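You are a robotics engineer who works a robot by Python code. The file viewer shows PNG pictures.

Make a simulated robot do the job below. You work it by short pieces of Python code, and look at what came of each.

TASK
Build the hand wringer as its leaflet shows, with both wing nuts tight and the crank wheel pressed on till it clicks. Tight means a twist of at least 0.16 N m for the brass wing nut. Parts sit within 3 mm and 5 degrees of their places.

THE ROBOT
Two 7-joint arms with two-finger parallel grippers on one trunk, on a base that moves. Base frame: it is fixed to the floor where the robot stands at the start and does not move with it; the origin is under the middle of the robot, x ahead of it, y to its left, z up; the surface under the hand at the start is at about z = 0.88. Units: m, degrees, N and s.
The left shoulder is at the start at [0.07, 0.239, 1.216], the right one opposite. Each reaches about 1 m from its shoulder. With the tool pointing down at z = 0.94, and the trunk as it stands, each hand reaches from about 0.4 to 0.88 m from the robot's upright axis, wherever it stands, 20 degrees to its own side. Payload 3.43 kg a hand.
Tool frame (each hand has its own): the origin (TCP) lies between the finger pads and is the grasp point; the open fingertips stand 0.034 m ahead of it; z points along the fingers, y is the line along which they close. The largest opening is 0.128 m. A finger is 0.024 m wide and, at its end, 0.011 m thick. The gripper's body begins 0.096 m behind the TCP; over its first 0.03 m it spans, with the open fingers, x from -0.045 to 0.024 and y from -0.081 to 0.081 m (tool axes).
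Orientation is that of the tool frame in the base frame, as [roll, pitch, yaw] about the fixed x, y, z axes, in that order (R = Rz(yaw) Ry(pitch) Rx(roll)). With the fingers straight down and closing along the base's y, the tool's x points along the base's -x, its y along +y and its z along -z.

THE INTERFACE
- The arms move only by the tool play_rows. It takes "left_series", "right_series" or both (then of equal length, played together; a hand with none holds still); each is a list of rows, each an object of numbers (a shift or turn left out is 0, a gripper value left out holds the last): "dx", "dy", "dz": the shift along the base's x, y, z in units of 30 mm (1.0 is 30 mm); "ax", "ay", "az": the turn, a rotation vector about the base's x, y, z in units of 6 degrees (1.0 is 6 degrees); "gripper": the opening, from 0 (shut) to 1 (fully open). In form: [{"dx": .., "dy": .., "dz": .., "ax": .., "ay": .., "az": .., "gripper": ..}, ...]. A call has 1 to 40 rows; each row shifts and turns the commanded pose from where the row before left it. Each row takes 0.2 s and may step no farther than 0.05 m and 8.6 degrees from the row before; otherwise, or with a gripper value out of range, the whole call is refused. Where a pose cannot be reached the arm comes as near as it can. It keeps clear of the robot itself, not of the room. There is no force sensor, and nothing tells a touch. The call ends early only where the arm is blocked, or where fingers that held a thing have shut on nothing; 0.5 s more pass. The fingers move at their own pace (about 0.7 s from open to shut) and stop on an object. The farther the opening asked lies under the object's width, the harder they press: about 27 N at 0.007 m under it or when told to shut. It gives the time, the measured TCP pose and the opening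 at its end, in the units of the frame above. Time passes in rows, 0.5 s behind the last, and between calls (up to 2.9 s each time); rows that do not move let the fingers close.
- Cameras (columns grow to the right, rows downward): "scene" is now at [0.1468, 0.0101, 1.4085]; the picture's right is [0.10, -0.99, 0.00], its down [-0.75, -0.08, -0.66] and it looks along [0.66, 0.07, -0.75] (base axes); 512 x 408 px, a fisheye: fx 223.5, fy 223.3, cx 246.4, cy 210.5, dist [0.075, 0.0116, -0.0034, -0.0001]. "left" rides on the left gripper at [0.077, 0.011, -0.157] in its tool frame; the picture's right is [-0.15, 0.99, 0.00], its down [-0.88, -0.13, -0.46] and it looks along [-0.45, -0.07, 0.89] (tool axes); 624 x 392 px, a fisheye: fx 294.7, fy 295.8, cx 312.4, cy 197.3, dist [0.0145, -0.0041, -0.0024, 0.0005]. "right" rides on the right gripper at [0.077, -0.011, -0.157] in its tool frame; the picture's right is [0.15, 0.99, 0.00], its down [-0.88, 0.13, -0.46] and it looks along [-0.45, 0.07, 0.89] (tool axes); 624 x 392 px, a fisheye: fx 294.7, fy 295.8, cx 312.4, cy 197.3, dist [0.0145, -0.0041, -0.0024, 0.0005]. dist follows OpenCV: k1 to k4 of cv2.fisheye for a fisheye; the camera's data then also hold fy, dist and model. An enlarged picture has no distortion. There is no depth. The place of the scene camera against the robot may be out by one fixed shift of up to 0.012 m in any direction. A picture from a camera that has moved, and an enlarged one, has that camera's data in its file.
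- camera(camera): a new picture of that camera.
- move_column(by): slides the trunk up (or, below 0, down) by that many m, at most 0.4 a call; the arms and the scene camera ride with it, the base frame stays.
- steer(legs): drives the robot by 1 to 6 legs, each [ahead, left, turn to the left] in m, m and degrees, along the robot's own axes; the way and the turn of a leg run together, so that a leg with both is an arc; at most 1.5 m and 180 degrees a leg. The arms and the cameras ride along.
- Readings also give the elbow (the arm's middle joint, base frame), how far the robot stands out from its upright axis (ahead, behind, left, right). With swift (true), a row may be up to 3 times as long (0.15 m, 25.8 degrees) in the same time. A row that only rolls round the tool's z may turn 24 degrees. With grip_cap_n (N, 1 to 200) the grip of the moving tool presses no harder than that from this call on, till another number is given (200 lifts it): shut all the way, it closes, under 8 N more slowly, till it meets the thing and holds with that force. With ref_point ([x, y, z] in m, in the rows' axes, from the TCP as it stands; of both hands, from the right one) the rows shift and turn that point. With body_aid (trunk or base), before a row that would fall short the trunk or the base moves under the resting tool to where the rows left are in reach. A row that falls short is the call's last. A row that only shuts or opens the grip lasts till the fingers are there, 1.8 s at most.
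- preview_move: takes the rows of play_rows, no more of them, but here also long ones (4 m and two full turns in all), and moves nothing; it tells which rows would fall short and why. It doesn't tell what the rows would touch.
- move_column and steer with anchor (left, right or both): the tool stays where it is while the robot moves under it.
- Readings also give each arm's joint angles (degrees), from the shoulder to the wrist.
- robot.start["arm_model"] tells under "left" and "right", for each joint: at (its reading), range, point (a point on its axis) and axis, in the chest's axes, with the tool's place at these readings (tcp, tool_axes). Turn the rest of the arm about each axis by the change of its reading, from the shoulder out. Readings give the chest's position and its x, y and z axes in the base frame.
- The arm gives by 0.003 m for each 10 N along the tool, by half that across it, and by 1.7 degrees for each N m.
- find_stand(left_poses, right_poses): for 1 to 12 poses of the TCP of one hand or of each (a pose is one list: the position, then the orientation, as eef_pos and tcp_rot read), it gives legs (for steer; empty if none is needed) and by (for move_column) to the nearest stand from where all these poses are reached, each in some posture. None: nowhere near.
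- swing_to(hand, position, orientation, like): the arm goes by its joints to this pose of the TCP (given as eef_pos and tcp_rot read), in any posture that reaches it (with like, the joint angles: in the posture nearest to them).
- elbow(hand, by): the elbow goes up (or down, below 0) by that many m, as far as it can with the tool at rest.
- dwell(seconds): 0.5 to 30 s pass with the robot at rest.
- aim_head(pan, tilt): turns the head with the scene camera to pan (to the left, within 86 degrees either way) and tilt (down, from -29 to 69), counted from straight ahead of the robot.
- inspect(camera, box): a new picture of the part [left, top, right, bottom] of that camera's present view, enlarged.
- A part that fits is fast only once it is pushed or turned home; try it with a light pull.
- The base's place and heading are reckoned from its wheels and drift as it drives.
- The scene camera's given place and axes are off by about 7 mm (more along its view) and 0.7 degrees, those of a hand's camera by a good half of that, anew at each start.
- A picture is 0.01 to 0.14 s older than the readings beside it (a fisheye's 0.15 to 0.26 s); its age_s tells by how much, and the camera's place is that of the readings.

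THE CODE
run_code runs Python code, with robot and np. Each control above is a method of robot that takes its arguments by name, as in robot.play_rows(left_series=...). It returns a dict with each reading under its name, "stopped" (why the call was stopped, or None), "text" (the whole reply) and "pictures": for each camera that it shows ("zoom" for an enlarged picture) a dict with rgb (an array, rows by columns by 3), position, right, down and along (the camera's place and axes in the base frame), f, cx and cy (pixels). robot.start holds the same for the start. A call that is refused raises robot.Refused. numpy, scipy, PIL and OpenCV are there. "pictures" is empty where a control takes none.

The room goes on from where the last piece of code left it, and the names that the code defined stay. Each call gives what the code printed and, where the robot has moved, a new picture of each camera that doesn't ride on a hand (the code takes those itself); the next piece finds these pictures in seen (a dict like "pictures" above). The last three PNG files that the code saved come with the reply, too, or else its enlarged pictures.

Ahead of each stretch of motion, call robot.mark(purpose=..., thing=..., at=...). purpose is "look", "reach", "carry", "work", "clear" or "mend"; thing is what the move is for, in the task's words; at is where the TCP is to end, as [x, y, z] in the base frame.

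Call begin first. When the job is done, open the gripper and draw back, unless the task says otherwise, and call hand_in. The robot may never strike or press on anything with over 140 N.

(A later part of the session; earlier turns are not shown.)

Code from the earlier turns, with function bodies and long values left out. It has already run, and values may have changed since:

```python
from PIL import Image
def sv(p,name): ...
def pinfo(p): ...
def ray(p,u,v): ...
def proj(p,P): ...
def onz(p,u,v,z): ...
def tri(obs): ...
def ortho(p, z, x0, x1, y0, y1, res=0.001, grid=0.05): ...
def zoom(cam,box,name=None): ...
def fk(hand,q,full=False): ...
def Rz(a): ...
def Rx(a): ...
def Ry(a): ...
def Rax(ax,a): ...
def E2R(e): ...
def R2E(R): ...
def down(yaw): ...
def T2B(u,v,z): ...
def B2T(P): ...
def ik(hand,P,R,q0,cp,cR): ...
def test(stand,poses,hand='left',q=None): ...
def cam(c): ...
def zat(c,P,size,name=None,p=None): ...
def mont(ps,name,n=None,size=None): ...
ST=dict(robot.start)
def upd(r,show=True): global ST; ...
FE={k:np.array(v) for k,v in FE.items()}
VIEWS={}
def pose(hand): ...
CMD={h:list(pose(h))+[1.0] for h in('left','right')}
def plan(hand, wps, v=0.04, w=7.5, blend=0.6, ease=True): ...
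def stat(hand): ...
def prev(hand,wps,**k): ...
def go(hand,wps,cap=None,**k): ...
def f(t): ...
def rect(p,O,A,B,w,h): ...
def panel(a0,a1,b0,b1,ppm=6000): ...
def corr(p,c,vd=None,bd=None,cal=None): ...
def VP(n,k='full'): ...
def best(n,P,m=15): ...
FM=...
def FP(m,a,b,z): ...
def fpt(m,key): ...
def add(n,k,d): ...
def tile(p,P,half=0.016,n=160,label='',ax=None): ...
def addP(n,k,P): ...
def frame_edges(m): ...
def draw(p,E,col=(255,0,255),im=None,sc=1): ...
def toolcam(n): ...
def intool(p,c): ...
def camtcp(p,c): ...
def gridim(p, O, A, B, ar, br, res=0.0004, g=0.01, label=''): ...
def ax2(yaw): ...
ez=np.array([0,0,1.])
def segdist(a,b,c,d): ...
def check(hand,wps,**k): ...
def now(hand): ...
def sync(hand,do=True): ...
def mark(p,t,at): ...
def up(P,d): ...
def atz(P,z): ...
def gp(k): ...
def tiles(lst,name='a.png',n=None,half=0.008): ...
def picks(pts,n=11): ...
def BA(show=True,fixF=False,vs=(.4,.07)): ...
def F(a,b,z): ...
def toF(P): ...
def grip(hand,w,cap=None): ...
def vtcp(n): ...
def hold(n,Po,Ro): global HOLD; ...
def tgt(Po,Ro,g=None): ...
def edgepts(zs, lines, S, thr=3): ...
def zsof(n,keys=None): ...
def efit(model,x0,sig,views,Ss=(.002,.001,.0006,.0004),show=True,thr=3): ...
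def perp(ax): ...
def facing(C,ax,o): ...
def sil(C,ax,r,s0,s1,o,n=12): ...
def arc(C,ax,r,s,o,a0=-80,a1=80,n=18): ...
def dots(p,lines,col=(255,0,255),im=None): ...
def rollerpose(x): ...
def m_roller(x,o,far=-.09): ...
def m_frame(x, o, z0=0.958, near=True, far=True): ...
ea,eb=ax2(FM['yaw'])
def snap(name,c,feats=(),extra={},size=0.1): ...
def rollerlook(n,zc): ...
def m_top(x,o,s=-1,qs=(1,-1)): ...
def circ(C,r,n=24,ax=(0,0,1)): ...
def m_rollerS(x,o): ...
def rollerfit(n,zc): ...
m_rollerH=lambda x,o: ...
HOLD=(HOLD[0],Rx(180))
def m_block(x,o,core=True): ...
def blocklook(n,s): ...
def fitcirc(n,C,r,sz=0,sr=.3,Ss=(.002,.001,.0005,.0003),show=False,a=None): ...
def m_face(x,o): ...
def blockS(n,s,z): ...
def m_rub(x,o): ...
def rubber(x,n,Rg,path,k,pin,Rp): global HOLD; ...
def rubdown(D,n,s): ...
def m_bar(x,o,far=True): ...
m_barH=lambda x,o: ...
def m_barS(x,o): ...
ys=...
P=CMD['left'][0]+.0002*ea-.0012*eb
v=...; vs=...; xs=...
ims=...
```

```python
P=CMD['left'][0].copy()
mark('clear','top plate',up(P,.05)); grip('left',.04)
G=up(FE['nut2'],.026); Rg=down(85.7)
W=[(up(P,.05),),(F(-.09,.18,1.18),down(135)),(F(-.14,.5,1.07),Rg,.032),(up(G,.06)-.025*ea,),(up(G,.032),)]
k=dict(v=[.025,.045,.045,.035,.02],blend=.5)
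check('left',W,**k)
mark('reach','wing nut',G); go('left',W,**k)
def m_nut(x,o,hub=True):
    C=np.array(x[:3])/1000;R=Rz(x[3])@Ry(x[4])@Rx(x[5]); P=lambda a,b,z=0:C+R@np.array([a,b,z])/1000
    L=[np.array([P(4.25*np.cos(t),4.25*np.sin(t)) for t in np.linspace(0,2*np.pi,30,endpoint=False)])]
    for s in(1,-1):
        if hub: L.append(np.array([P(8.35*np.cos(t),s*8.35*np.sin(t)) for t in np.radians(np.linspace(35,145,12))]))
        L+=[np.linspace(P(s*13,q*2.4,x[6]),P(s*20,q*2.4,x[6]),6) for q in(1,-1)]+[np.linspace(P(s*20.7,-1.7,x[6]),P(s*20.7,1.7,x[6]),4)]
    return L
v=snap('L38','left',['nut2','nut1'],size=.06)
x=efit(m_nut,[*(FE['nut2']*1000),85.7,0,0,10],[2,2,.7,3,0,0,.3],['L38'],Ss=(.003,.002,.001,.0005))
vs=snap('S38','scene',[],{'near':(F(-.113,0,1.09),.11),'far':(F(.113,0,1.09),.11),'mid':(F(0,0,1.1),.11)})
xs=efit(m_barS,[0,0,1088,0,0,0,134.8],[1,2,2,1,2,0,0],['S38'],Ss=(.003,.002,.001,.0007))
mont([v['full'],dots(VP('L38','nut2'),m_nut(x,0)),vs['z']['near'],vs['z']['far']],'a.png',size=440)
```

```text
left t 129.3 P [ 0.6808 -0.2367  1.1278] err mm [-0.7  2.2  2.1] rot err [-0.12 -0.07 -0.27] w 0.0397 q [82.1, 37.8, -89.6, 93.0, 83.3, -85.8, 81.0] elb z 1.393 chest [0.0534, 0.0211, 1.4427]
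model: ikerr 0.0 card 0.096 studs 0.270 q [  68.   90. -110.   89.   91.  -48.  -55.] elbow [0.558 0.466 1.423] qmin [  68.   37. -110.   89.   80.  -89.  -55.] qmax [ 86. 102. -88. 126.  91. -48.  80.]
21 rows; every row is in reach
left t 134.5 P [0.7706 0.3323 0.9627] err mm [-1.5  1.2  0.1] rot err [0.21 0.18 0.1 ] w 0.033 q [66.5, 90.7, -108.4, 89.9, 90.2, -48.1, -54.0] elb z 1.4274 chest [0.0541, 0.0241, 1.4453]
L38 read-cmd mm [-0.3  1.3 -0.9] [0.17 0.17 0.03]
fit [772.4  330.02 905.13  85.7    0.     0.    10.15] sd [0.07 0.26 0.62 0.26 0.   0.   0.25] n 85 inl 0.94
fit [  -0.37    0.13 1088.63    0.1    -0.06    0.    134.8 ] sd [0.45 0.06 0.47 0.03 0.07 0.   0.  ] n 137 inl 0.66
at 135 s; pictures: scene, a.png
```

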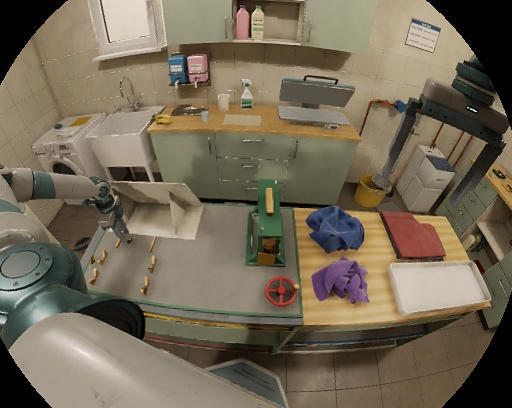

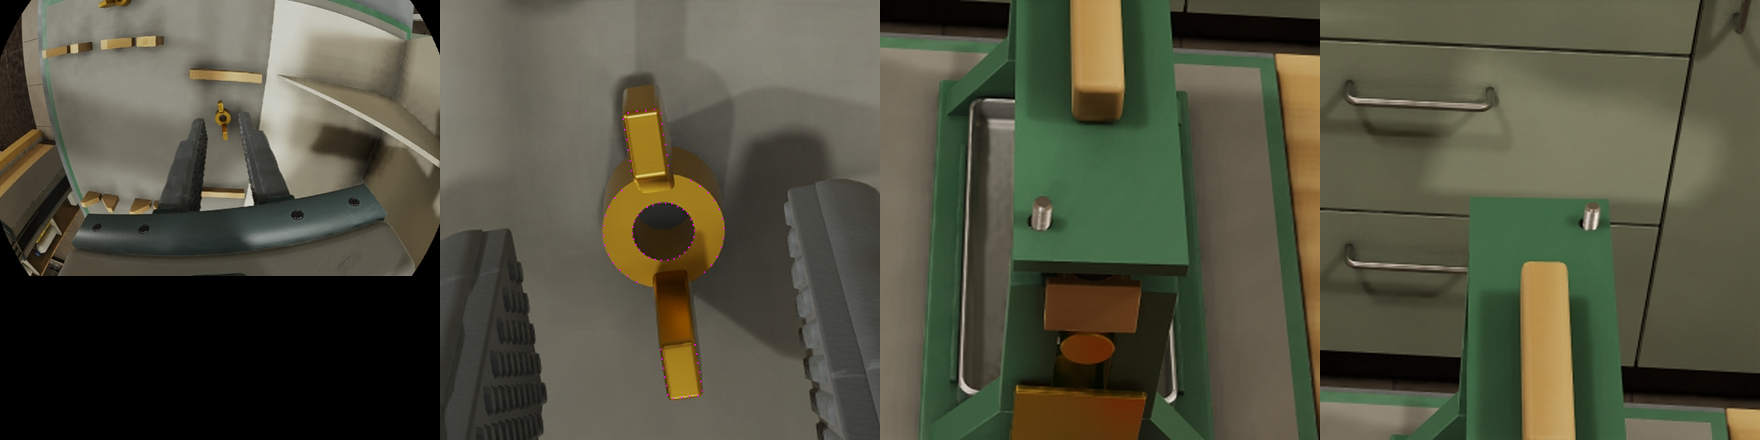

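```python
G=up(x[:3]/1000,.0255); Rg=down(x[3])
mark('reach','wing nut',G); go('left',[(up(G,.012),Rg),(G,)],v=.014,blend=.3)
v=snap('L39','left',['nut2'],size=.06)
x=efit(m_nut,x,[2,2,.5,3,0,0,0],['L39'],Ss=(.003,.002,.001,.0005)); hold('L39',x[:3]/1000,Rz(x[3]))
dots(VP('L39','nut2'),m_nut(x,0)).resize((400,400)).save('a.png')
```

```text
left t 136.0 P [0.7702 0.3314 0.9322] err mm [-2.2  1.4  1.6] rot err [0.21 0.18 0.1 ] w 0.033 q [63.4, 87.6, -110.1, 87.0, 91.4, -43.4, -54.1] elb z 1.4129 chest [0.0541, 0.0241, 1.4453]
L39 read-cmd mm [-0.7  1.7  0.4] [0.15 0.04 0.02]
fit [773.26 331.77 905.13  85.51   0.     0.    10.15] sd [0.06 0.21 0.44 0.24 0.   0.   0.  ] n 82 inl 1.0
in tool [ 1.8017  0.7314 25.4943] [-180.     -0.      0.19]
at 136 s; pictures: scene, a.png
```

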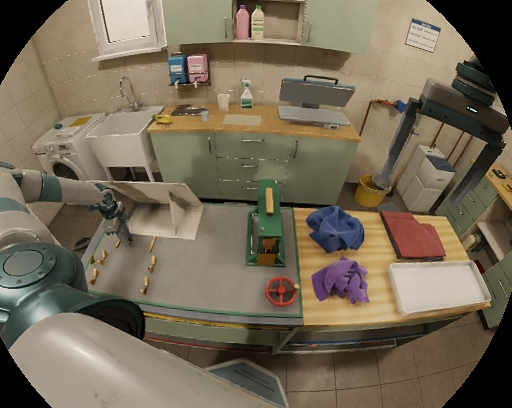

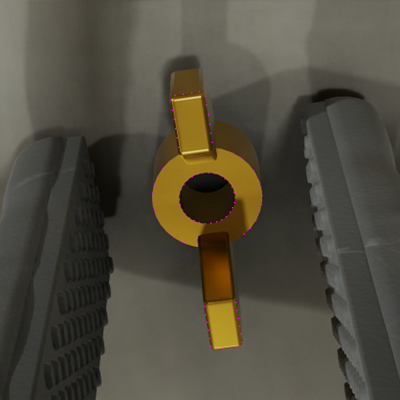

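```python
P=CMD['left'][0]+CMD['left'][1]@np.array([.0014,.0004,0])
go('left',[(P,)],v=.01); grip('left',0)
v=snap('L40','left',['nut2'],size=.06)
x=efit(m_nut,x,[2,2,.5,3,0,0,0],['L40'],Ss=(.003,.002,.001,.0005)); hold('L40',x[:3]/1000,Rz(x[3]))
dots(VP('L40','nut2'),m_nut(x,0)).resize((300,300)).save('b.png')
assert abs(ST['left_gripper_width']-.0155)<.0025
C0=CMD['left'][0]; SF=FE['studF'].copy(); NH=.013
W=[(up(C0,.045)-.005*ea,),tgt(F(-.135,.5,1.04),Rz(100)),tgt(F(-.09,.2,1.14),Rz(180)),tgt(atz(SF,1.155)+.02*eb,Rz(252)),tgt(atz(SF,1.148),Rz(255))]
k=dict(v=[.025,.04,.045,.045,.015],blend=.5,w=8.3)
check('left',W,**k)
```

```text
left t 136.5 P [0.7715 0.3313 0.9327] err mm [-1.4 -0.1  2.1] rot err [ 0.21  0.08 -0.1 ] w 0.033 q [63.4, 87.7, -110.0, 86.8, 91.6, -43.5, -54.5] elb z 1.4129 chest [0.0541, 0.024, 1.4453]
left t 137.0 P [0.7719 0.3317 0.9324] err mm [-1.   0.3  1.8] rot err [ 0.21  0.18 -0.1 ] w 0.0161 q [63.4, 87.6, -110.0, 86.6, 91.9, -43.5, -54.8] elb z 1.4129 chest [0.054, 0.024, 1.4453]
L40 read-cmd mm [-1.1  1.9  0.6] [ 0.16  0.26 -0.02]
fit [772.99 330.92 905.14  85.4    0.     0.    10.15] sd [0.07 0.22 0.45 0.27 0.   0.   0.  ] n 76 inl 0.89
in tool [-0.461   0.1212 25.4825] [-180.     0.     0.3]
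model: ikerr 0.0 card 0.089 studs 0.308 q [ 85.  27. -86.  60.  85. -90. 150.] elbow [0.666 0.023 1.415] qmin [  64.   27. -109.   60.   79.  -90.  -55.] qmax [ 86. 101. -86. 125.  92. -45. 150.]
27 rows; every row is in reach
at 137 s; pictures: scene, b.png
```

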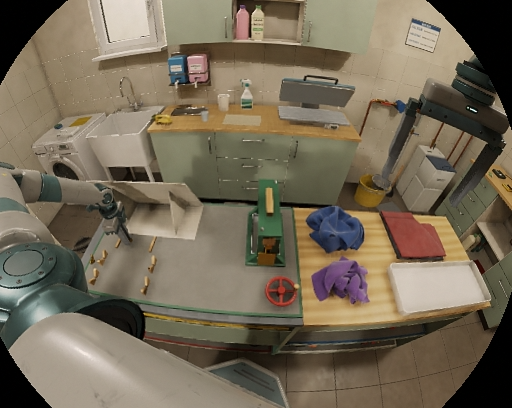

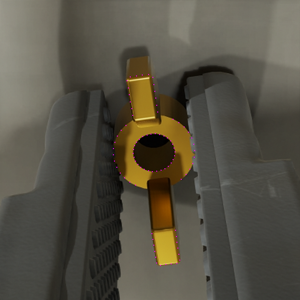

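```python
mark('carry','wing nut',tgt(up(SF,.011),Rz(255))[0]); go('left',W,**k)
def m_corner(x,o,s=1):
    C=F(s*FM['a']+x[0]/1000,-s*FM['sb']+x[1]/1000,x[2]/1000); R=Rz(FM['yaw']+x[3]); P=lambda a,b:C+R@np.array([s*a,s*b,0])/1000
    return [np.linspace(P(20,-10),P(20,30),24),np.linspace(P(-25,-11.3),P(19,-11.3),26)]
def nutlook(n,S,s,yaw,zoomS=True):
    C=CMD['left'][0]+CMD['left'][1]@HOLD[0]
    v=snap('L%d'%n,'left',[],{'nut':((C+up(S,-.012))/2,.075)})
    x=efit(m_nut,[*(C*1000),yaw,0,0,10.15],[2,2,.5,3,1,1,0],['L%d'%n],Ss=(.002,.001,.0005)); print('nut',toF(x[:3]/1000)*1000-toF(S)*1000)
    mc=lambda y,o:m_corner(y,o,s)
    y=efit(mc,[0,0,1089,0],[2,2,0,.3],['L%d'%n],Ss=(.004,.002,.001,.0005))
    ims=[dots(VP('L%d'%n,'nut'),m_nut(x,0)+mc(y,0))]
    if zoomS: vs=snap('S%d'%n,'scene',[],{'nut':(up(S,.005),.08)}); ims.append(vs['z']['nut'])
    ims.append(gridim(VP('L%d'%n,'nut'),up(S,.0005),eb,ea,(.01,-.01),(.01,-.01),res=.00005,g=.002))
    mont(ims,'a.png',size=440); return x,y
x,y=nutlook(41,SF,1,255)
```

```text
left t 143.6 P [ 0.7843 -0.2923  1.1753] err mm [-1.7  1.1  1.8] rot err [-0.14  0.24 -0.  ] w 0.0161 q [86.4, 28.2, -87.5, 63.2, 86.9, -88.9, 151.5] elb z 1.4237 chest [0.0543, 0.0203, 1.4447]
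L41 read-cmd mm [-1.1  0.7  0.9] [-0.04  0.28  0.12]
fit [ 786.   -292.9  1147.97  255.28   -0.52   -0.49   10.15] sd [0.1  0.22 0.47 0.33 0.72 0.54 0.  ] n 76 inl 0.8
nut [ 0.0046  0.0713 46.8428]
fit [   0.26    0.53 1089.      0.1 ] sd [0.1  0.06 0.   0.2 ] n 35 inl 1.0
at 144 s; pictures: scene, a.png
```

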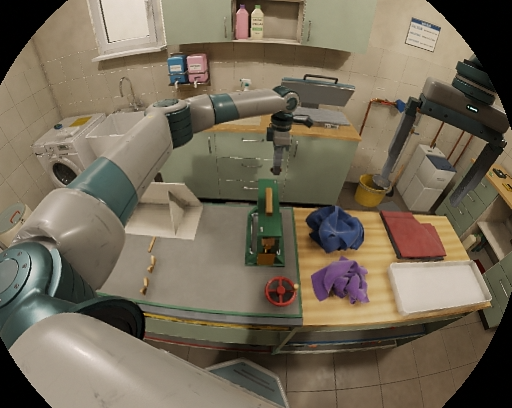

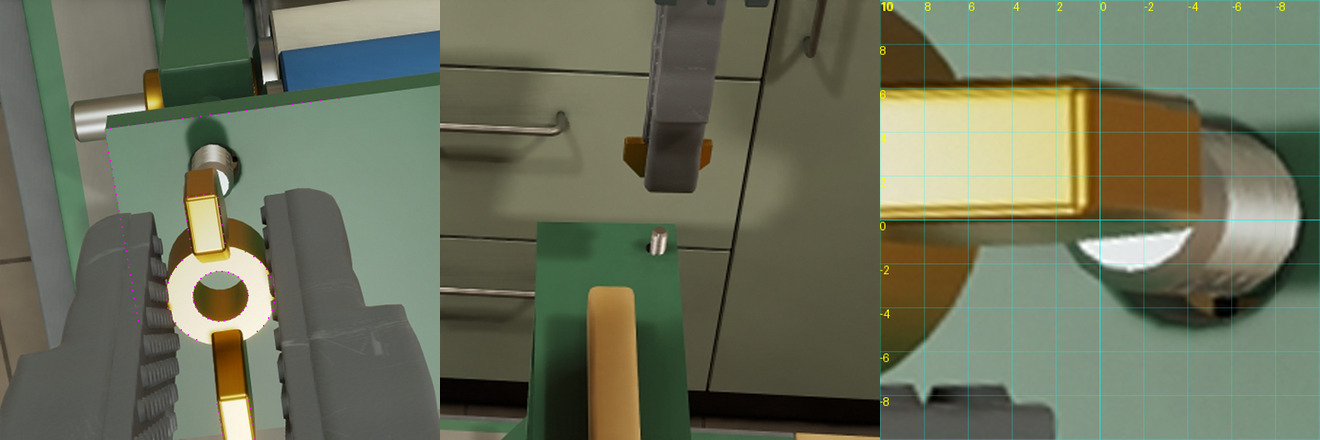

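```python
P=CMD['left'][0]+.0007*ea-.0014*eb
go('left',[(up(P,-.012),),(up(P,-.029),)],v=.012,blend=.3)
x,y=nutlook(42,SF,1,255)
mont([gridim(VP('S42','nut'),SF-.0024*ea,eb,ez,(.026,-.026),(.032,-.015),res=.0001,g=.005),gridim(VP('S41','nut'),SF,eb,ez,(.026,-.026),(.032,-.015),res=.0001,g=.005)],'b.png')
```

```text
left t 145.0 P [ 0.7851 -0.2932  1.1458] err mm [-1.2  1.8  1.3] rot err [-0.14  0.24 -0.  ] w 0.0161 q [84.5, 27.7, -89.0, 62.0, 86.6, -86.0, 150.8] elb z 1.4092 chest [0.0535, 0.0208, 1.4457]
L42 read-cmd mm [-1.4  2.2 -0. ] [-0.17  0.25 -0.01]
fit [ 786.26 -294.37 1118.88  255.91   -0.69    0.23   10.15] sd [0.1  0.21 0.46 0.29 0.63 0.51 0.  ] n 83 inl 0.84
nut [ 0.6602 -1.2711 17.7542]
fit [   0.39   -0.93 1089.      0.14] sd [0.15 0.07 0.   0.2 ] n 30 inl 0.97
at 145 s; pictures: scene, a.png, b.png
```

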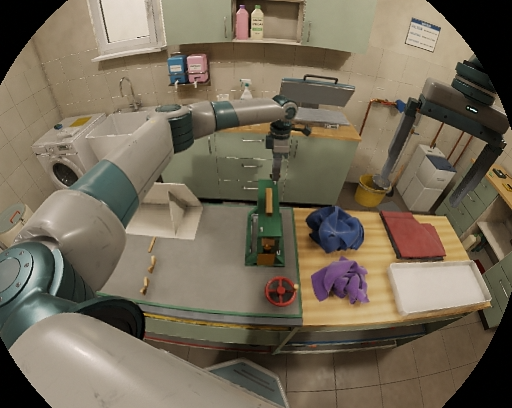

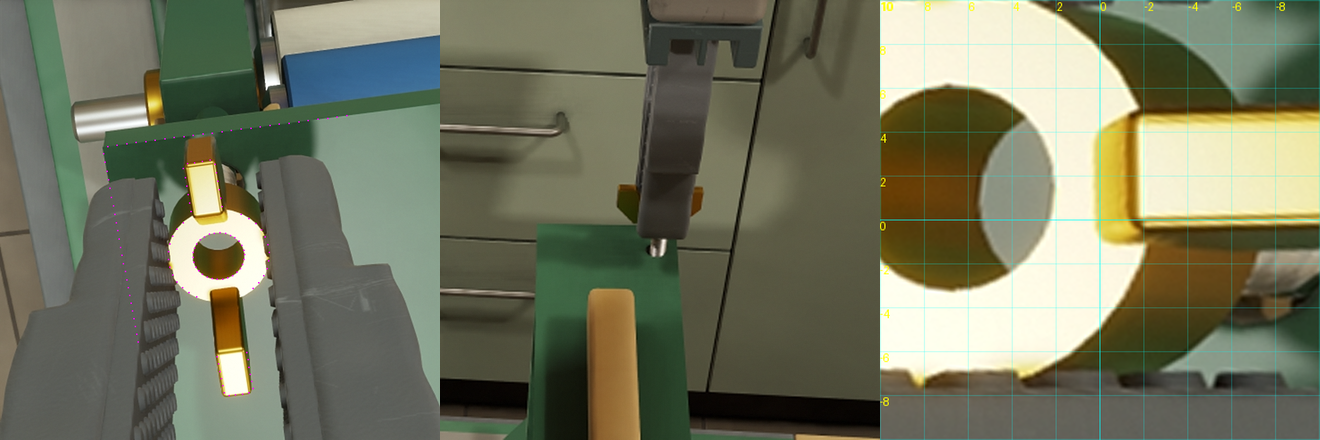

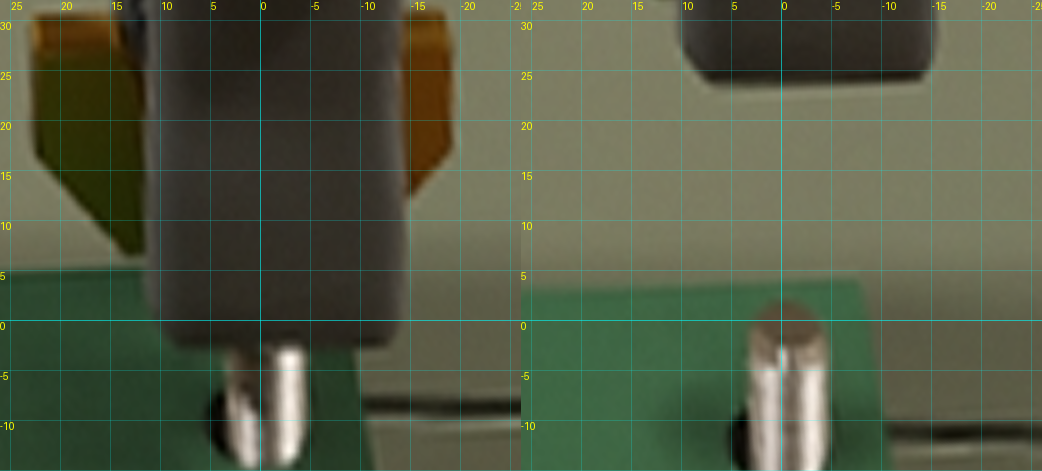

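```python
P=CMD['left'][0]+.0002*ea-.0020*eb
go('left',[(up(P,-.003),)],v=.005)
x,y=nutlook(43,SF,1,255)
mont([gridim(VP('S43','nut'),SF-.0024*ea,eb,ez,(.026,-.026),(.032,-.015),res=.0001,g=.005)],'a.png')
```

```text
left t 145.6 P [ 0.7856 -0.2954  1.1436] err mm [-0.3  1.6  2.1] rot err [-0.12  0.34 -0.  ] w 0.0161 q [84.4, 27.3, -89.0, 61.4, 86.5, -85.9, 150.6] elb z 1.4095 chest [0.0535, 0.0207, 1.4457]
L43 read-cmd mm [0.8 0.8 2.1] [-0.16  0.3   0.02]
fit [ 785.89 -296.32 1115.89  255.91   -0.66    0.22   10.15] sd [0.1  0.22 0.46 0.29 0.62 0.51 0.  ] n 83 inl 0.87
nut [ 0.8355 -3.2573 14.7617]
fit [  -1.58    2.64 1089.      0.06] sd [0.21 0.15 0.   0.27] n 14 inl 0.57
at 146 s; pictures: scene, a.png
```

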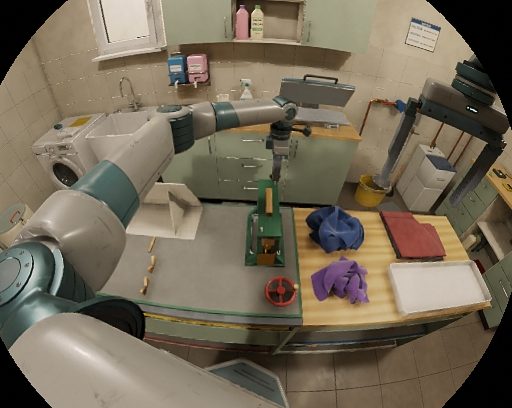

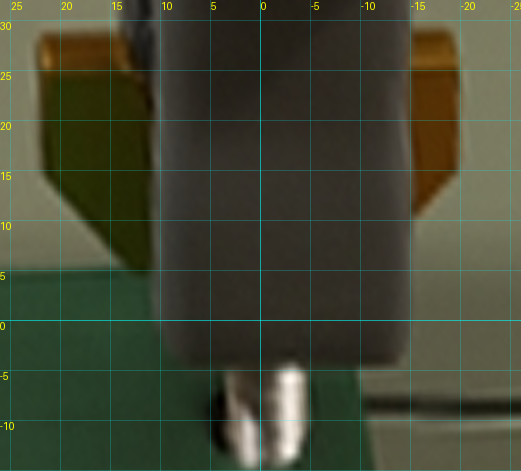

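```python
mont([gridim(VP(n,'nut'),atz(SF,1.089),eb,ea,(.005,-.022),(.025,-.015),res=.0001,g=.005,label=n) for n in('L41','L42','L43')],'a.png')
y=efit(m_corner,[0,-2,1089,0],[2,2,0,.3],['L43'],Ss=(.0015,.001,.0005))
```

```text
fit [  -0.78   -2.27 1089.      0.14] sd [0.15 0.07 0.   0.19] n 29 inl 0.97
at 146 s; pictures: a.png
```

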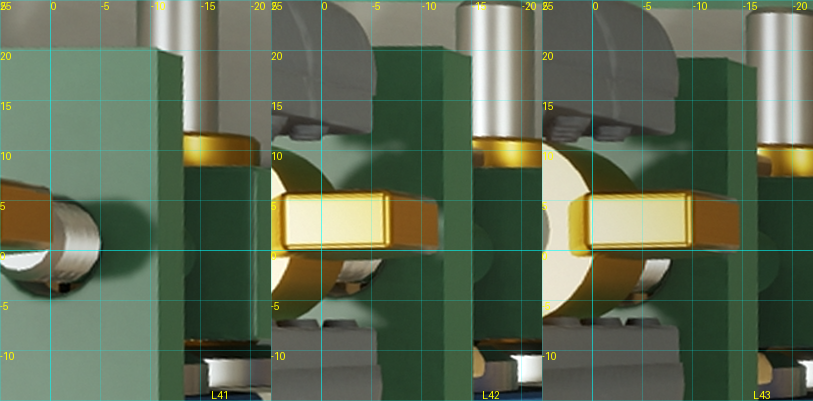

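```python
P=CMD['left'][0]-.0010*ea-.0013*eb
go('left',[(up(P,-.001),),(up(P,-.0045),)],v=.003,blend=.15)
def nutS(n,S,lab=''): return gridim(VP('S%d'%n,'nut'),S-.0024*ea,eb,ez,(.026,-.026),(.032,-.015),res=.000125,g=.005,label=lab)
def nutlook(n,S,s,yaw,name='a.png'):
    C=CMD['left'][0]+CMD['left'][1]@HOLD[0]
    v=snap('L%d'%n,'left',[],{'nut':(up(C,-.003),.075)})
    x=efit(m_nut,[*(C*1000),yaw,0,0,10.15],[2,2,1,3,1.5,1.5,0],['L%d'%n],Ss=(.002,.001,.0005)); d=toF(x[:3]/1000)*1000-toF(S)*1000; print('nut',d,'in tool',CMD['left'][1].T@(x[:3]/1000-CMD['left'][0])*1000)
    vs=snap('S%d'%n,'scene',[],{'nut':(up(S,.005),.08)})
    mont([dots(VP('L%d'%n,'nut'),m_nut(x,0)),nutS(n,S)],name,size=417); return x
x=nutlook(44,SF,1,255.5)
y=efit(m_corner,[-.8,-2.3,1089,0],[2,2,0,.3],['L44'],Ss=(.0012,.001,.0005))
```

```text
left t 146.8 P [ 0.7843 -0.2951  1.1376] err mm [-0.3  2.8  0.6] rot err [-0.02  0.32 -0.  ] w 0.0161 q [84.0, 27.0, -89.0, 61.1, 86.3, -85.7, 150.6] elb z 1.4065 chest [0.0533, 0.0211, 1.4457]
L44 read-cmd mm [0.8 2.5 1.2] [-0.05  0.3  -0.01]
fit [ 784.65 -297.25 1111.13  255.92   -0.89    0.38   10.15] sd [0.15 0.35 0.78 0.29 0.61 0.56 0.  ] n 83 inl 0.86
nut [-0.1079 -4.4882 10.0033] in tool [-0.6729  0.125  25.8548]
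fit [  -1.36   -1.57 1089.      0.12] sd [0.2  0.07 0.   0.21] n 30 inl 0.97
at 147 s; pictures: scene, a.png
```

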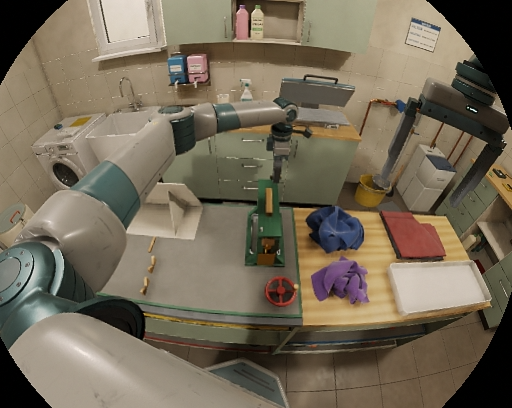

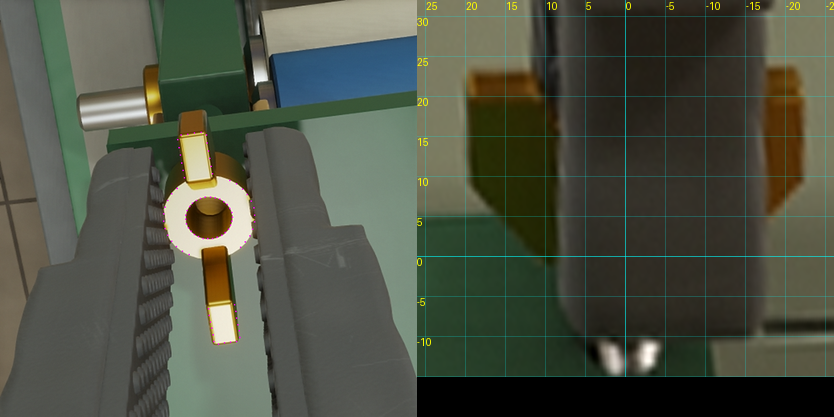

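```python
P=CMD['left'][0]-.0004*ea+.0006*eb
go('left',[(up(P,-.003),)],v=.004)
x=nutlook(45,SF,1,255.5)
```

```text
left t 147.4 P [ 0.7846 -0.2951  1.1369] err mm [0.2 2.1 2.9] rot err [-0.14  0.24 -0.  ] w 0.0161 q [83.8, 27.1, -89.0, 61.3, 86.2, -85.5, 150.8] elb z 1.4033 chest [0.0535, 0.0213, 1.4457]
L45 read-cmd mm [0.5 2.  1.9] [-0.06  0.24  0.  ]
fit [ 784.42 -296.57 1108.2   256.15   -0.58    0.35   10.15] sd [0.15 0.35 0.77 0.29 0.61 0.56 0.  ] n 84 inl 0.86
nut [-0.5138 -3.8971  7.0746] in tool [-0.6641  0.1312 25.7834]
at 147 s; pictures: scene, a.png
```

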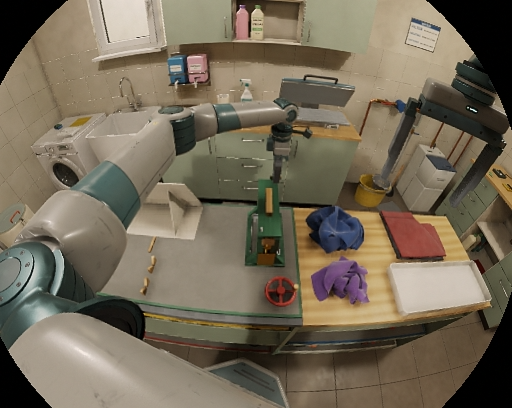

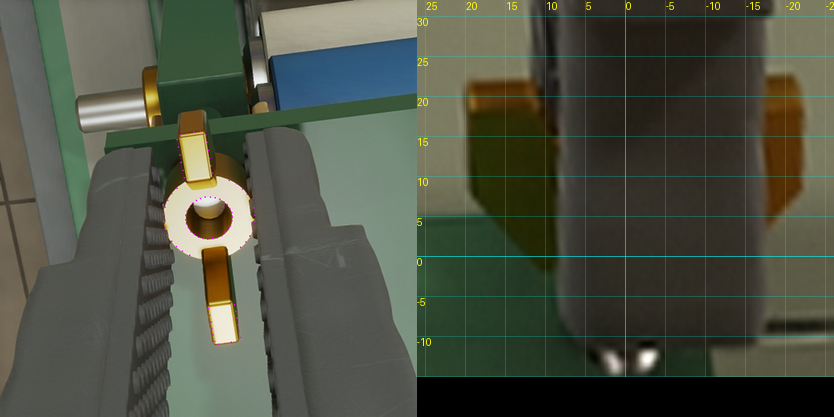

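```python
def roll(hand,ang,dz=0,step=20,dxy=(0,0),g=None):
    n=1
    while True:
        wt=np.minimum(1,np.minimum(np.arange(1,n+1),np.arange(n,0,-1))*0.5)
        if wt.sum()*step>=abs(ang)-1e-9: break
        n+=1
    wt=wt/wt.sum(); rows=[{'az':float(ang*w/6),'dz':float(dz*w/.03),'dx':float(dxy[0]*w/.03),'dy':float(dxy[1]*w/.03)} for w in wt]
    if g is not None: rows[0]['gripper']=g/.128; CMD[hand][2]=g/.128
    r=upd(robot.play_rows(**{hand+'_series':rows}),False)
    if r['stopped']: print(r['text']); raise RuntimeError('stopped')
    CMD[hand][0]=CMD[hand][0]+[dxy[0],dxy[1],dz]; CMD[hand][1]=Rz(ang)@CMD[hand][1]; stat(hand)
def tyaw(hand='left'): R=CMD[hand][1]; return np.degrees(np.arctan2(R[1,0],R[0,0]))
mark('work','wing nut',up(CMD['left'][0],-.008))
roll('left',-180,dz=-.0008)
x=nutlook(46,SF,1,tyaw())
```

```text
left t 149.9 P [ 0.7845 -0.2931  1.1347] err mm [0.1 4.1 1.5] rot err [ 0.46 -0.22 -0.1 ] w 0.0161 q [84.5, 27.0, -90.9, 61.3, 86.9, -85.0, -29.1] elb z 1.4082 chest [0.0532, 0.0222, 1.4467]
L46 read-cmd mm [1.2 4.8 1.8] [ 0.51 -0.21 -0.03]
fit [ 784.37 -297.81 1107.69   74.5    -0.73   -0.65   10.15] sd [0.14 0.34 0.74 0.41 0.64 0.66 0.  ] n 76 inl 0.86
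nut [-0.2193 -5.0963  6.5611] in tool [-0.5405  0.1405 25.497 ]
at 150 s; pictures: scene, a.png
```

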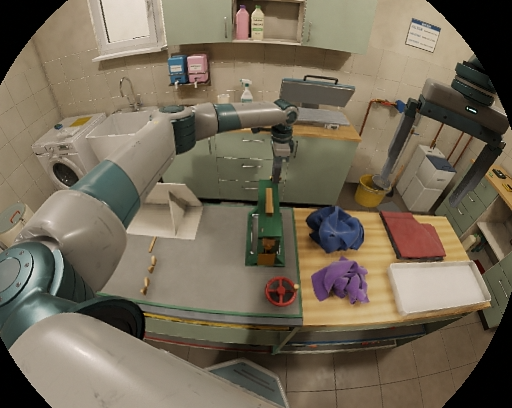

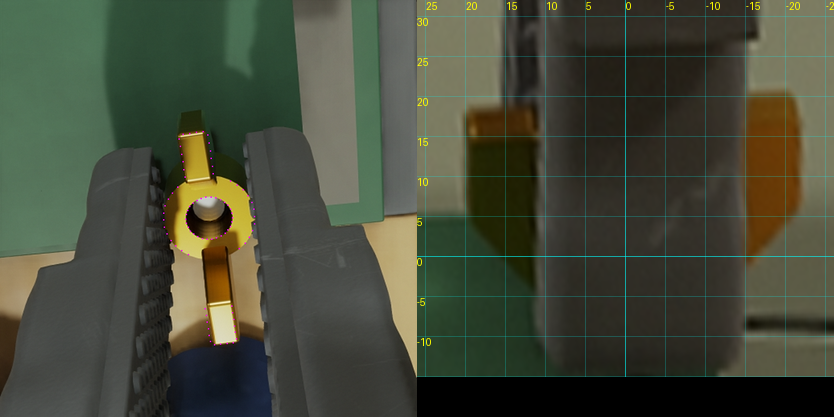

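```python
def nutT(n,z=.0255):
    q=intool(VIEWS['L%d'%n]['z']['nut'],'left'); return gridim(q,[0,0,z],[0,1,0],[1,0,0],(-.014,.014),(.024,-.028),res=.00008,g=.005,label=str(n))
VIEWS['L40']['z']['nut']=VIEWS['L40']['z']['nut2']
mont([nutT(n) for n in(40,43,44,45,46)],'a.png')
mont([Image.fromarray(VIEWS['S%d'%n]['z']['nut']['rgb'][170:330,180:340]).resize((480,480),Image.BICUBIC) for n in(44,45,46)],'b.png')
```

```text
at 150 s; pictures: a.png, b.png
```

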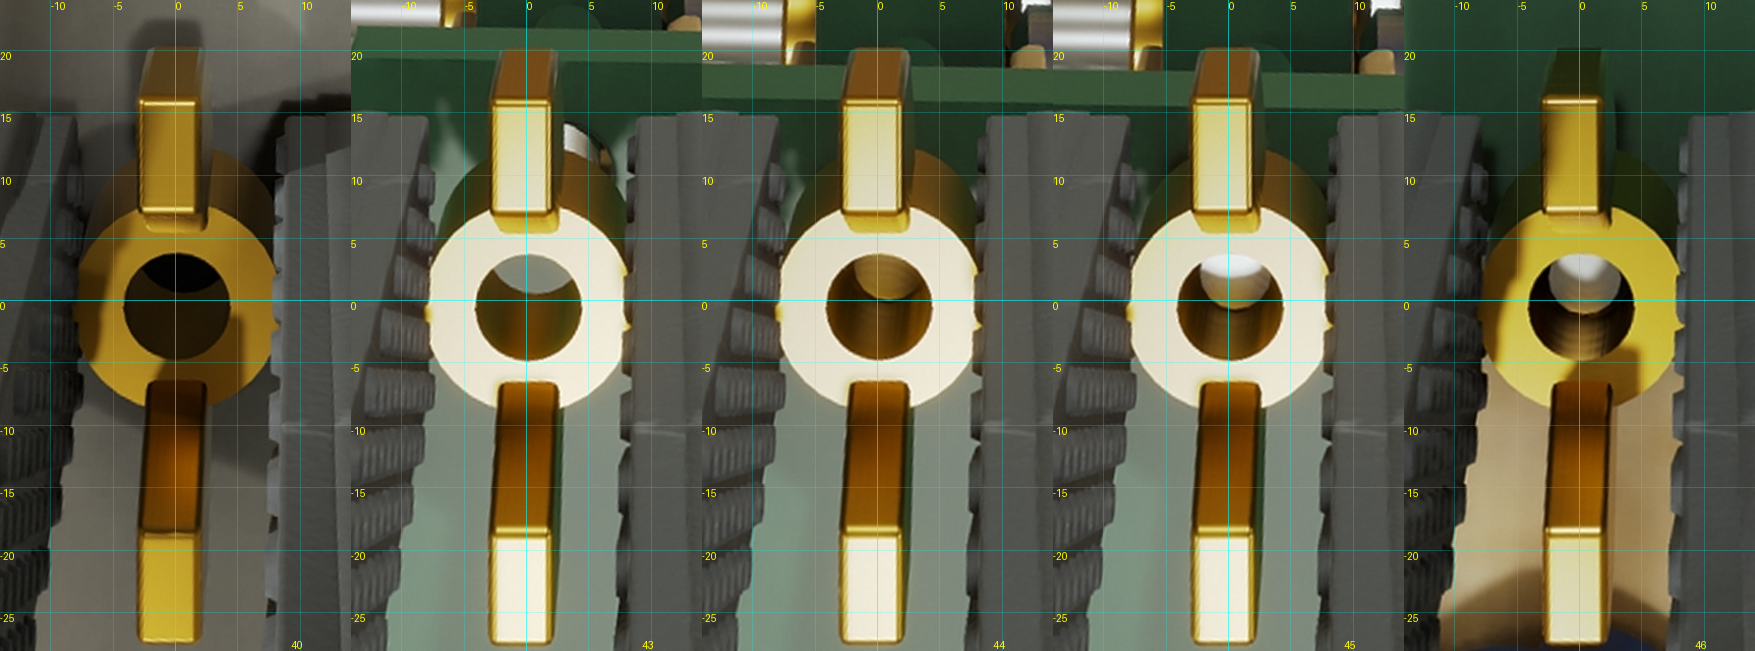

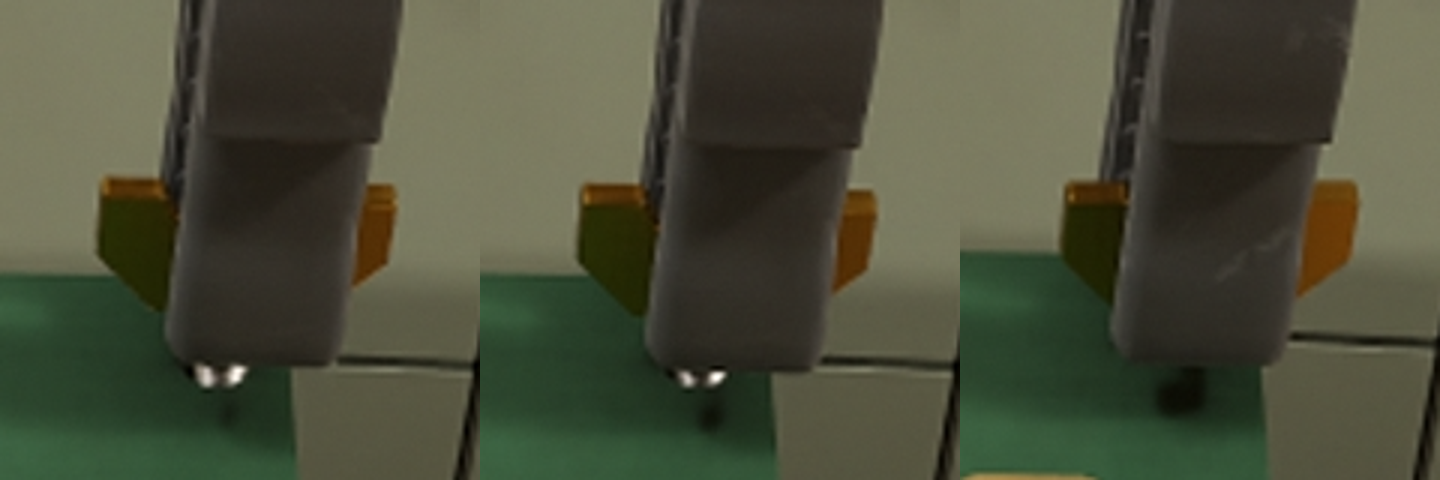

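```python
roll('left',-135,dz=-.0006,dxy=(.0005,.0025))
x=nutlook(47,SF,1,tyaw())
mont([nutT(n) for n in(46,47)]+[VIEWS['S47']['z']['nut']],'b.png')
```

```text
left t 152.2 P [ 0.7852 -0.2953  1.1359] err mm [ 0.3 -0.6  3.3] rot err [-0.43 -0.25 -0.1 ] w 0.0161 q [85.2, 27.7, -92.3, 62.5, 88.0, -83.3, -163.7] elb z 1.4098 chest [0.055, 0.0203, 1.446]
L47 read-cmd mm [ 1.2 -0.3  1.4] [-0.38 -0.19 -0.2 ]
fit [ 784.52 -294.43 1107.2   -58.41   -0.27    0.24   10.15] sd [0.16 0.33 0.75 0.27 1.08 0.52 0.  ] n 83 inl 0.86
nut [-0.9962 -1.8028  6.0724] in tool [-0.4562  0.142  25.3856]
at 152 s; pictures: scene, a.png, b.png
```

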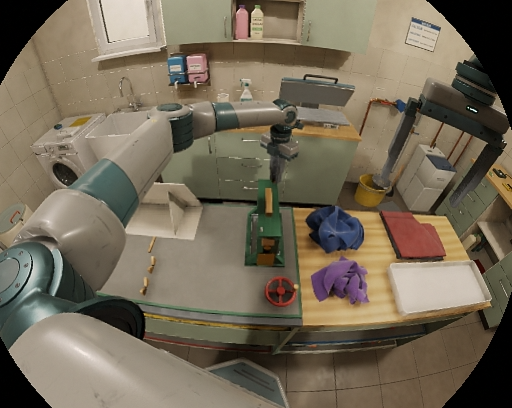

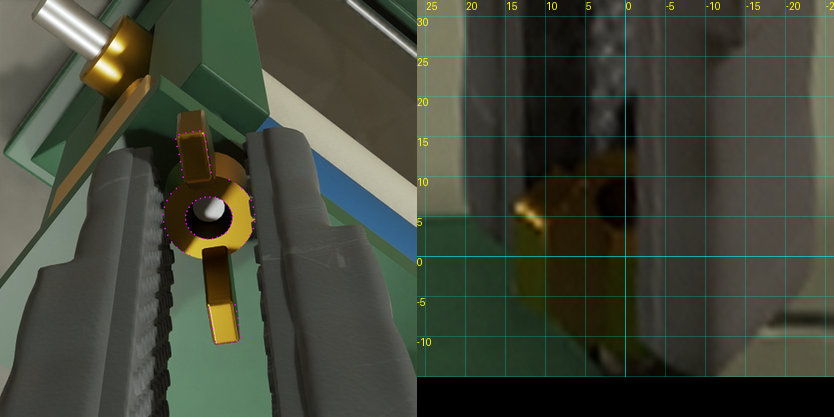

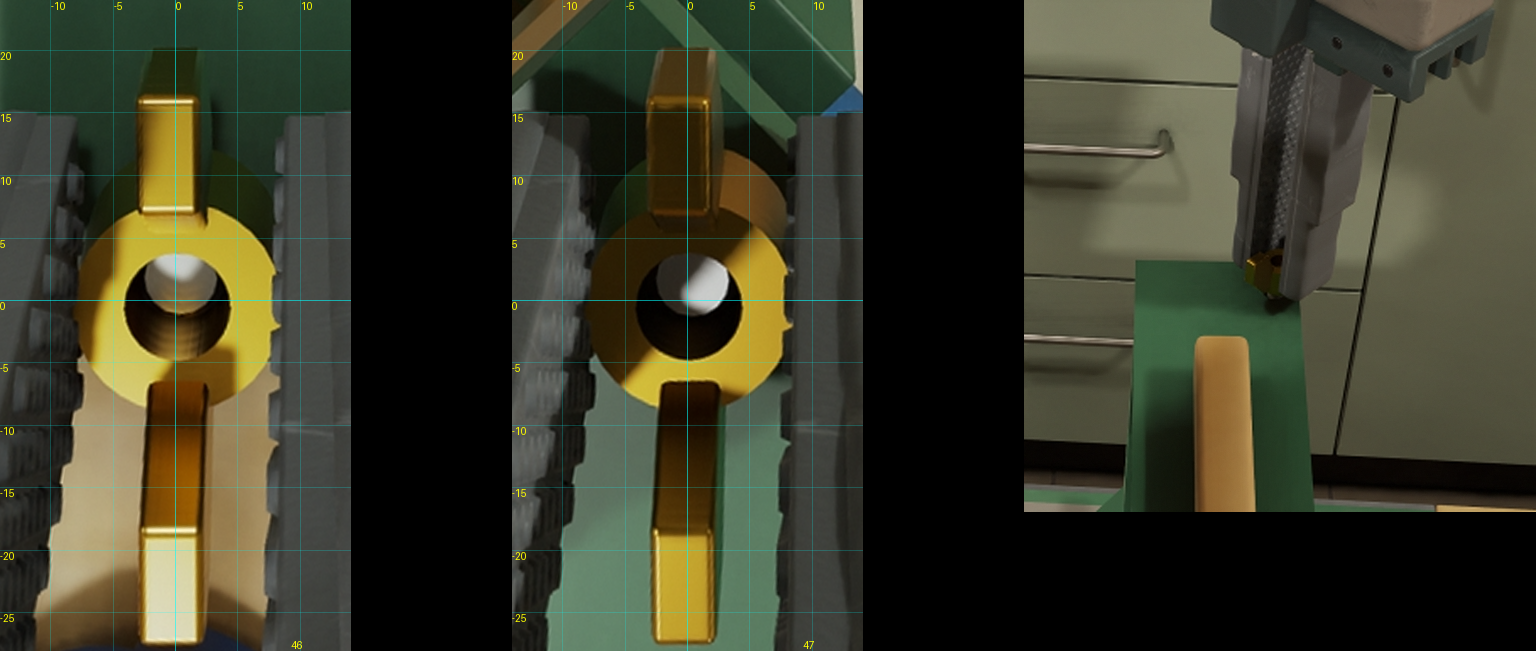

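```python
grip('left',.054)
roll('left',270,dz=.0005,step=23)
NY=-58.4
def nutfree(n,S,yaw,z0,name='a.png'):
    C=CMD['left'][0]+CMD['left'][1]@np.array([0,0,.0255])
    v=snap('L%d'%n,'left',[],{'nut':(up(C,-.003),.07)})
    x=efit(m_nut,[*(C*1000),yaw,0,0,10.15],[3,3,1,6,0,0,0],['L%d'%n],Ss=(.004,.003,.002,.001,.0005)); t=CMD['left'][1].T@(x[:3]/1000-CMD['left'][0]); print('in tool',t*1000)
    vs=snap('S%d'%n,'scene',[],{'nut':(up(S,.005),.08)})
    xs=efit(m_nut,[*(up(S,z0)*1000),x[3],0,0,10.15],[.01,.7,2,1,0,0,0],['S%d'%n],Ss=(.002,.001,.0007)); print('scene hub top over stud',(xs[2]-S[2]*1000).round(2))
    R=CMD['left'][1]
    mont([dots(VP('L%d'%n,'nut'),m_nut(x,0)),gridim(VP('L%d'%n,'nut'),x[:3]/1000,R[:,1],R[:,0],(-.006,.006),(.006,-.006),res=.00003,g=.001),dots(VP('S%d'%n,'nut'),m_nut(xs,0)).crop((176,176,336,336))],name,size=400); return x
x=nutfree(48,SF,NY,.006)
```

```text
left t 153.2 P [ 0.783  -0.2936  1.1349] err mm [-1.9  1.1  2.3] rot err [ 0.21  0.24 -0.3 ] w 0.0542 q [85.1, 27.4, -92.4, 61.9, 88.3, -83.9, -164.1] elb z 1.408 chest [0.0542, 0.0208, 1.445]
left t 156.3 P [ 0.7845 -0.2942  1.1332] err mm [-0.4  0.5  0.1] rot err [ 0.29  0.29 -0.  ] w 0.0542 q [83.7, 27.2, -89.4, 61.4, 86.2, -85.5, 105.8] elb z 1.4031 chest [0.0542, 0.0208, 1.4453]
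L48 read-cmd mm [-0.5  1.3 -0.1] [0.33 0.21 0.01]
fit [ 784.75 -295.53 1108.22  -59.76    0.      0.     10.15] sd [0.27 0.13 0.62 0.34 0.   0.   0.  ] n 83 inl 0.9
in tool [ 0.5039 -0.6048 24.8662]
fit [ 785.97 -294.   1105.41  -59.65    0.      0.     10.15] sd [0.01 0.1  0.07 0.39 0.   0.   0.  ] n 68 inl 0.66
scene hub top over stud 4.28
at 156 s; pictures: scene, a.png
```

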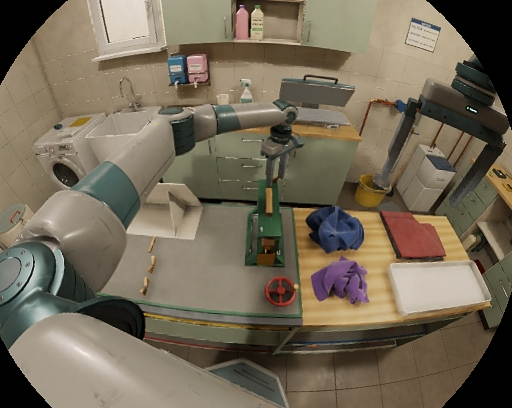

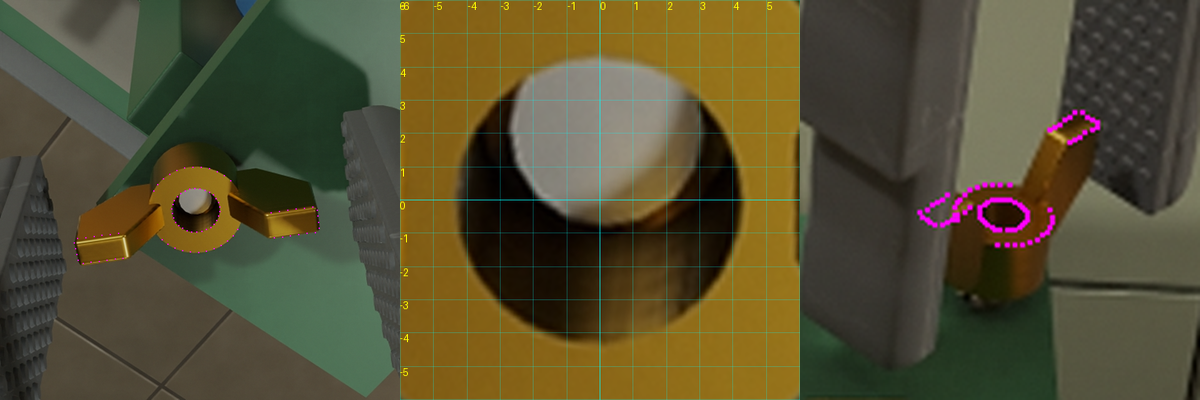

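```python
grip('left',.034)
roll('left',-270,dz=-.001,step=22)
grip('left',.054)
roll('left',270,step=23)
x=nutfree(49,SF,x[3]-270,.0033)
```

```text
left t 157.0 P [ 0.7862 -0.2938  1.1339] err mm [1.3 0.9 0.8] rot err [ 0.17  0.1  -0.  ] w 0.041 q [83.7, 27.3, -89.4, 61.6, 86.0, -85.3, 105.9] elb z 1.4031 chest [0.0543, 0.0205, 1.4454]
left t 160.3 P [ 0.7837 -0.294   1.1319] err mm [-1.2  0.7 -0.2] rot err [-0.19  0.12 -0.4 ] w 0.041 q [84.8, 27.6, -92.1, 62.1, 88.0, -83.4, -164.2] elb z 1.413 chest [0.0552, 0.0206, 1.4467]
left t 160.8 P [ 0.7837 -0.292   1.1316] err mm [-1.2  2.7 -0.5] rot err [-0.15  0.26 -0.  ] w 0.0536 q [84.7, 27.6, -92.1, 62.1, 88.1, -83.5, -163.9] elb z 1.413 chest [0.0542, 0.0207, 1.4476]
left t 163.9 P [ 0.7851 -0.2927  1.1323] err mm [0.2 2.  0.2] rot err [ 0.38  0.34 -0.2 ] w 0.0536 q [84.0, 27.2, -90.1, 61.3, 86.7, -85.1, 105.5] elb z 1.4024 chest [0.0535, 0.0207, 1.4433]
L49 read-cmd mm [ 1.   1.4 -0.7] [ 0.28  0.33 -0.05]
fit [ 784.52 -296.29 1107.31 -327.98    0.      0.     10.15] sd [0.34 0.15 0.76 0.29 0.   0.   0.  ] n 86 inl 0.83
in tool [ 1.0792 -1.1503 24.7719]
fit [ 785.97 -294.12 1104.28 -328.34    0.      0.     10.15] sd [0.01 0.09 0.08 0.49 0.   0.   0.  ] n 69 inl 0.75
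scene hub top over stud 3.15
at 164 s; pictures: scene, a.png
```

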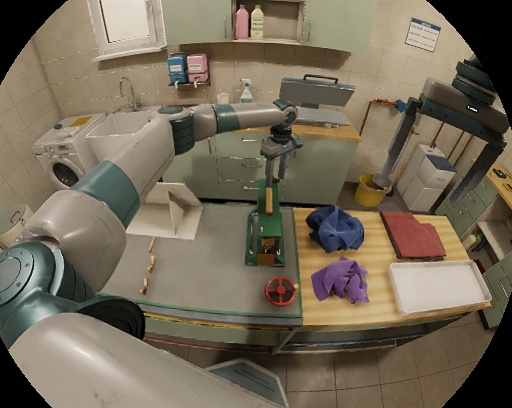

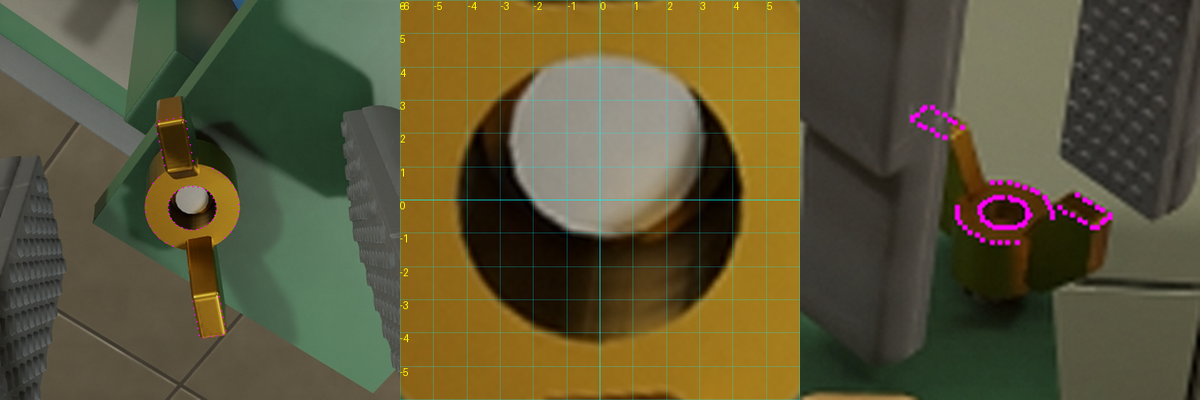

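```python
def m_nutH(x,o):
    return m_nut(x,o)+arc(x[:3]/1000,ez,.00835,-x[7]/1000,o,-45,45,14)
for n,k,yw in(('L19','nut2',85.7),('L19','nut1',2.4),('L11','nut2',85.7),('L0','nut2',85.7)):
    x0=efit(m_nut,[*(FE[k]*1000),yw,0,0,10.15],[2,2,.3,2,0,0,.2],[n],Ss=(.003,.002,.001,.0005),show=False)
    efit(m_nutH,[*x0,13],[.1,.1,.1,.1,0,0,0,1.5],[n],Ss=(.0012,.0006))
def gapS(n,S,s,yaw,z0):
    xs=efit(m_nut,[*(up(S,z0)*1000),yaw,0,0,10.15],[.01,.7,2,1,0,0,0],['S%d'%n],Ss=(.002,.001,.0007),show=False)
    y=efit(lambda y,o:m_corner(y,o,s),[0,0,1088.6,0],[0,2,2,.1],['S%d'%n],Ss=(.002,.001,.0007),show=False); print('hub top',xs[2].round(2),'plate',y[2].round(2),'diff',(xs[2]-y[2]).round(2))
gapS(48,SF,1,-59.7,.0043);gapS(49,SF,1,32,.0032)
efit(m_nutH,[*x,13],[.1,.1,.1,.1,0,0,0,1.5],['L49'],Ss=(.0012,.0006));
```

```text
fit [771.84 331.12 904.66  86.05   0.     0.    10.14  12.41] sd [0.05 0.06 0.1  0.1  0.   0.   0.   0.34] n 100 inl 0.76
fit [698.37 487.54 906.22   3.84   0.     0.    10.21  11.93] sd [0.06 0.07 0.08 0.1  0.   0.   0.   0.17] n 84 inl 0.92
fit [771.99 331.27 904.71  85.74   0.     0.    10.39  12.02] sd [0.06 0.06 0.08 0.09 0.   0.   0.   0.16] n 100 inl 0.96
fit [772.19 331.19 904.63  85.69   0.     0.    10.36  11.98] sd [0.07 0.06 0.08 0.1  0.   0.   0.   0.15] n 93 inl 0.88
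hub top 1105.4 plate 1087.6 diff 17.8
hub top 1104.28 plate 1087.81 diff 16.47
fit [ 784.53 -296.29 1107.32 -327.98    0.      0.     10.15   12.42] sd [0.06 0.05 0.09 0.09 0.   0.   0.   0.44] n 93 inl 0.84
at 164 s; pictures: none, as the robot has not moved
```

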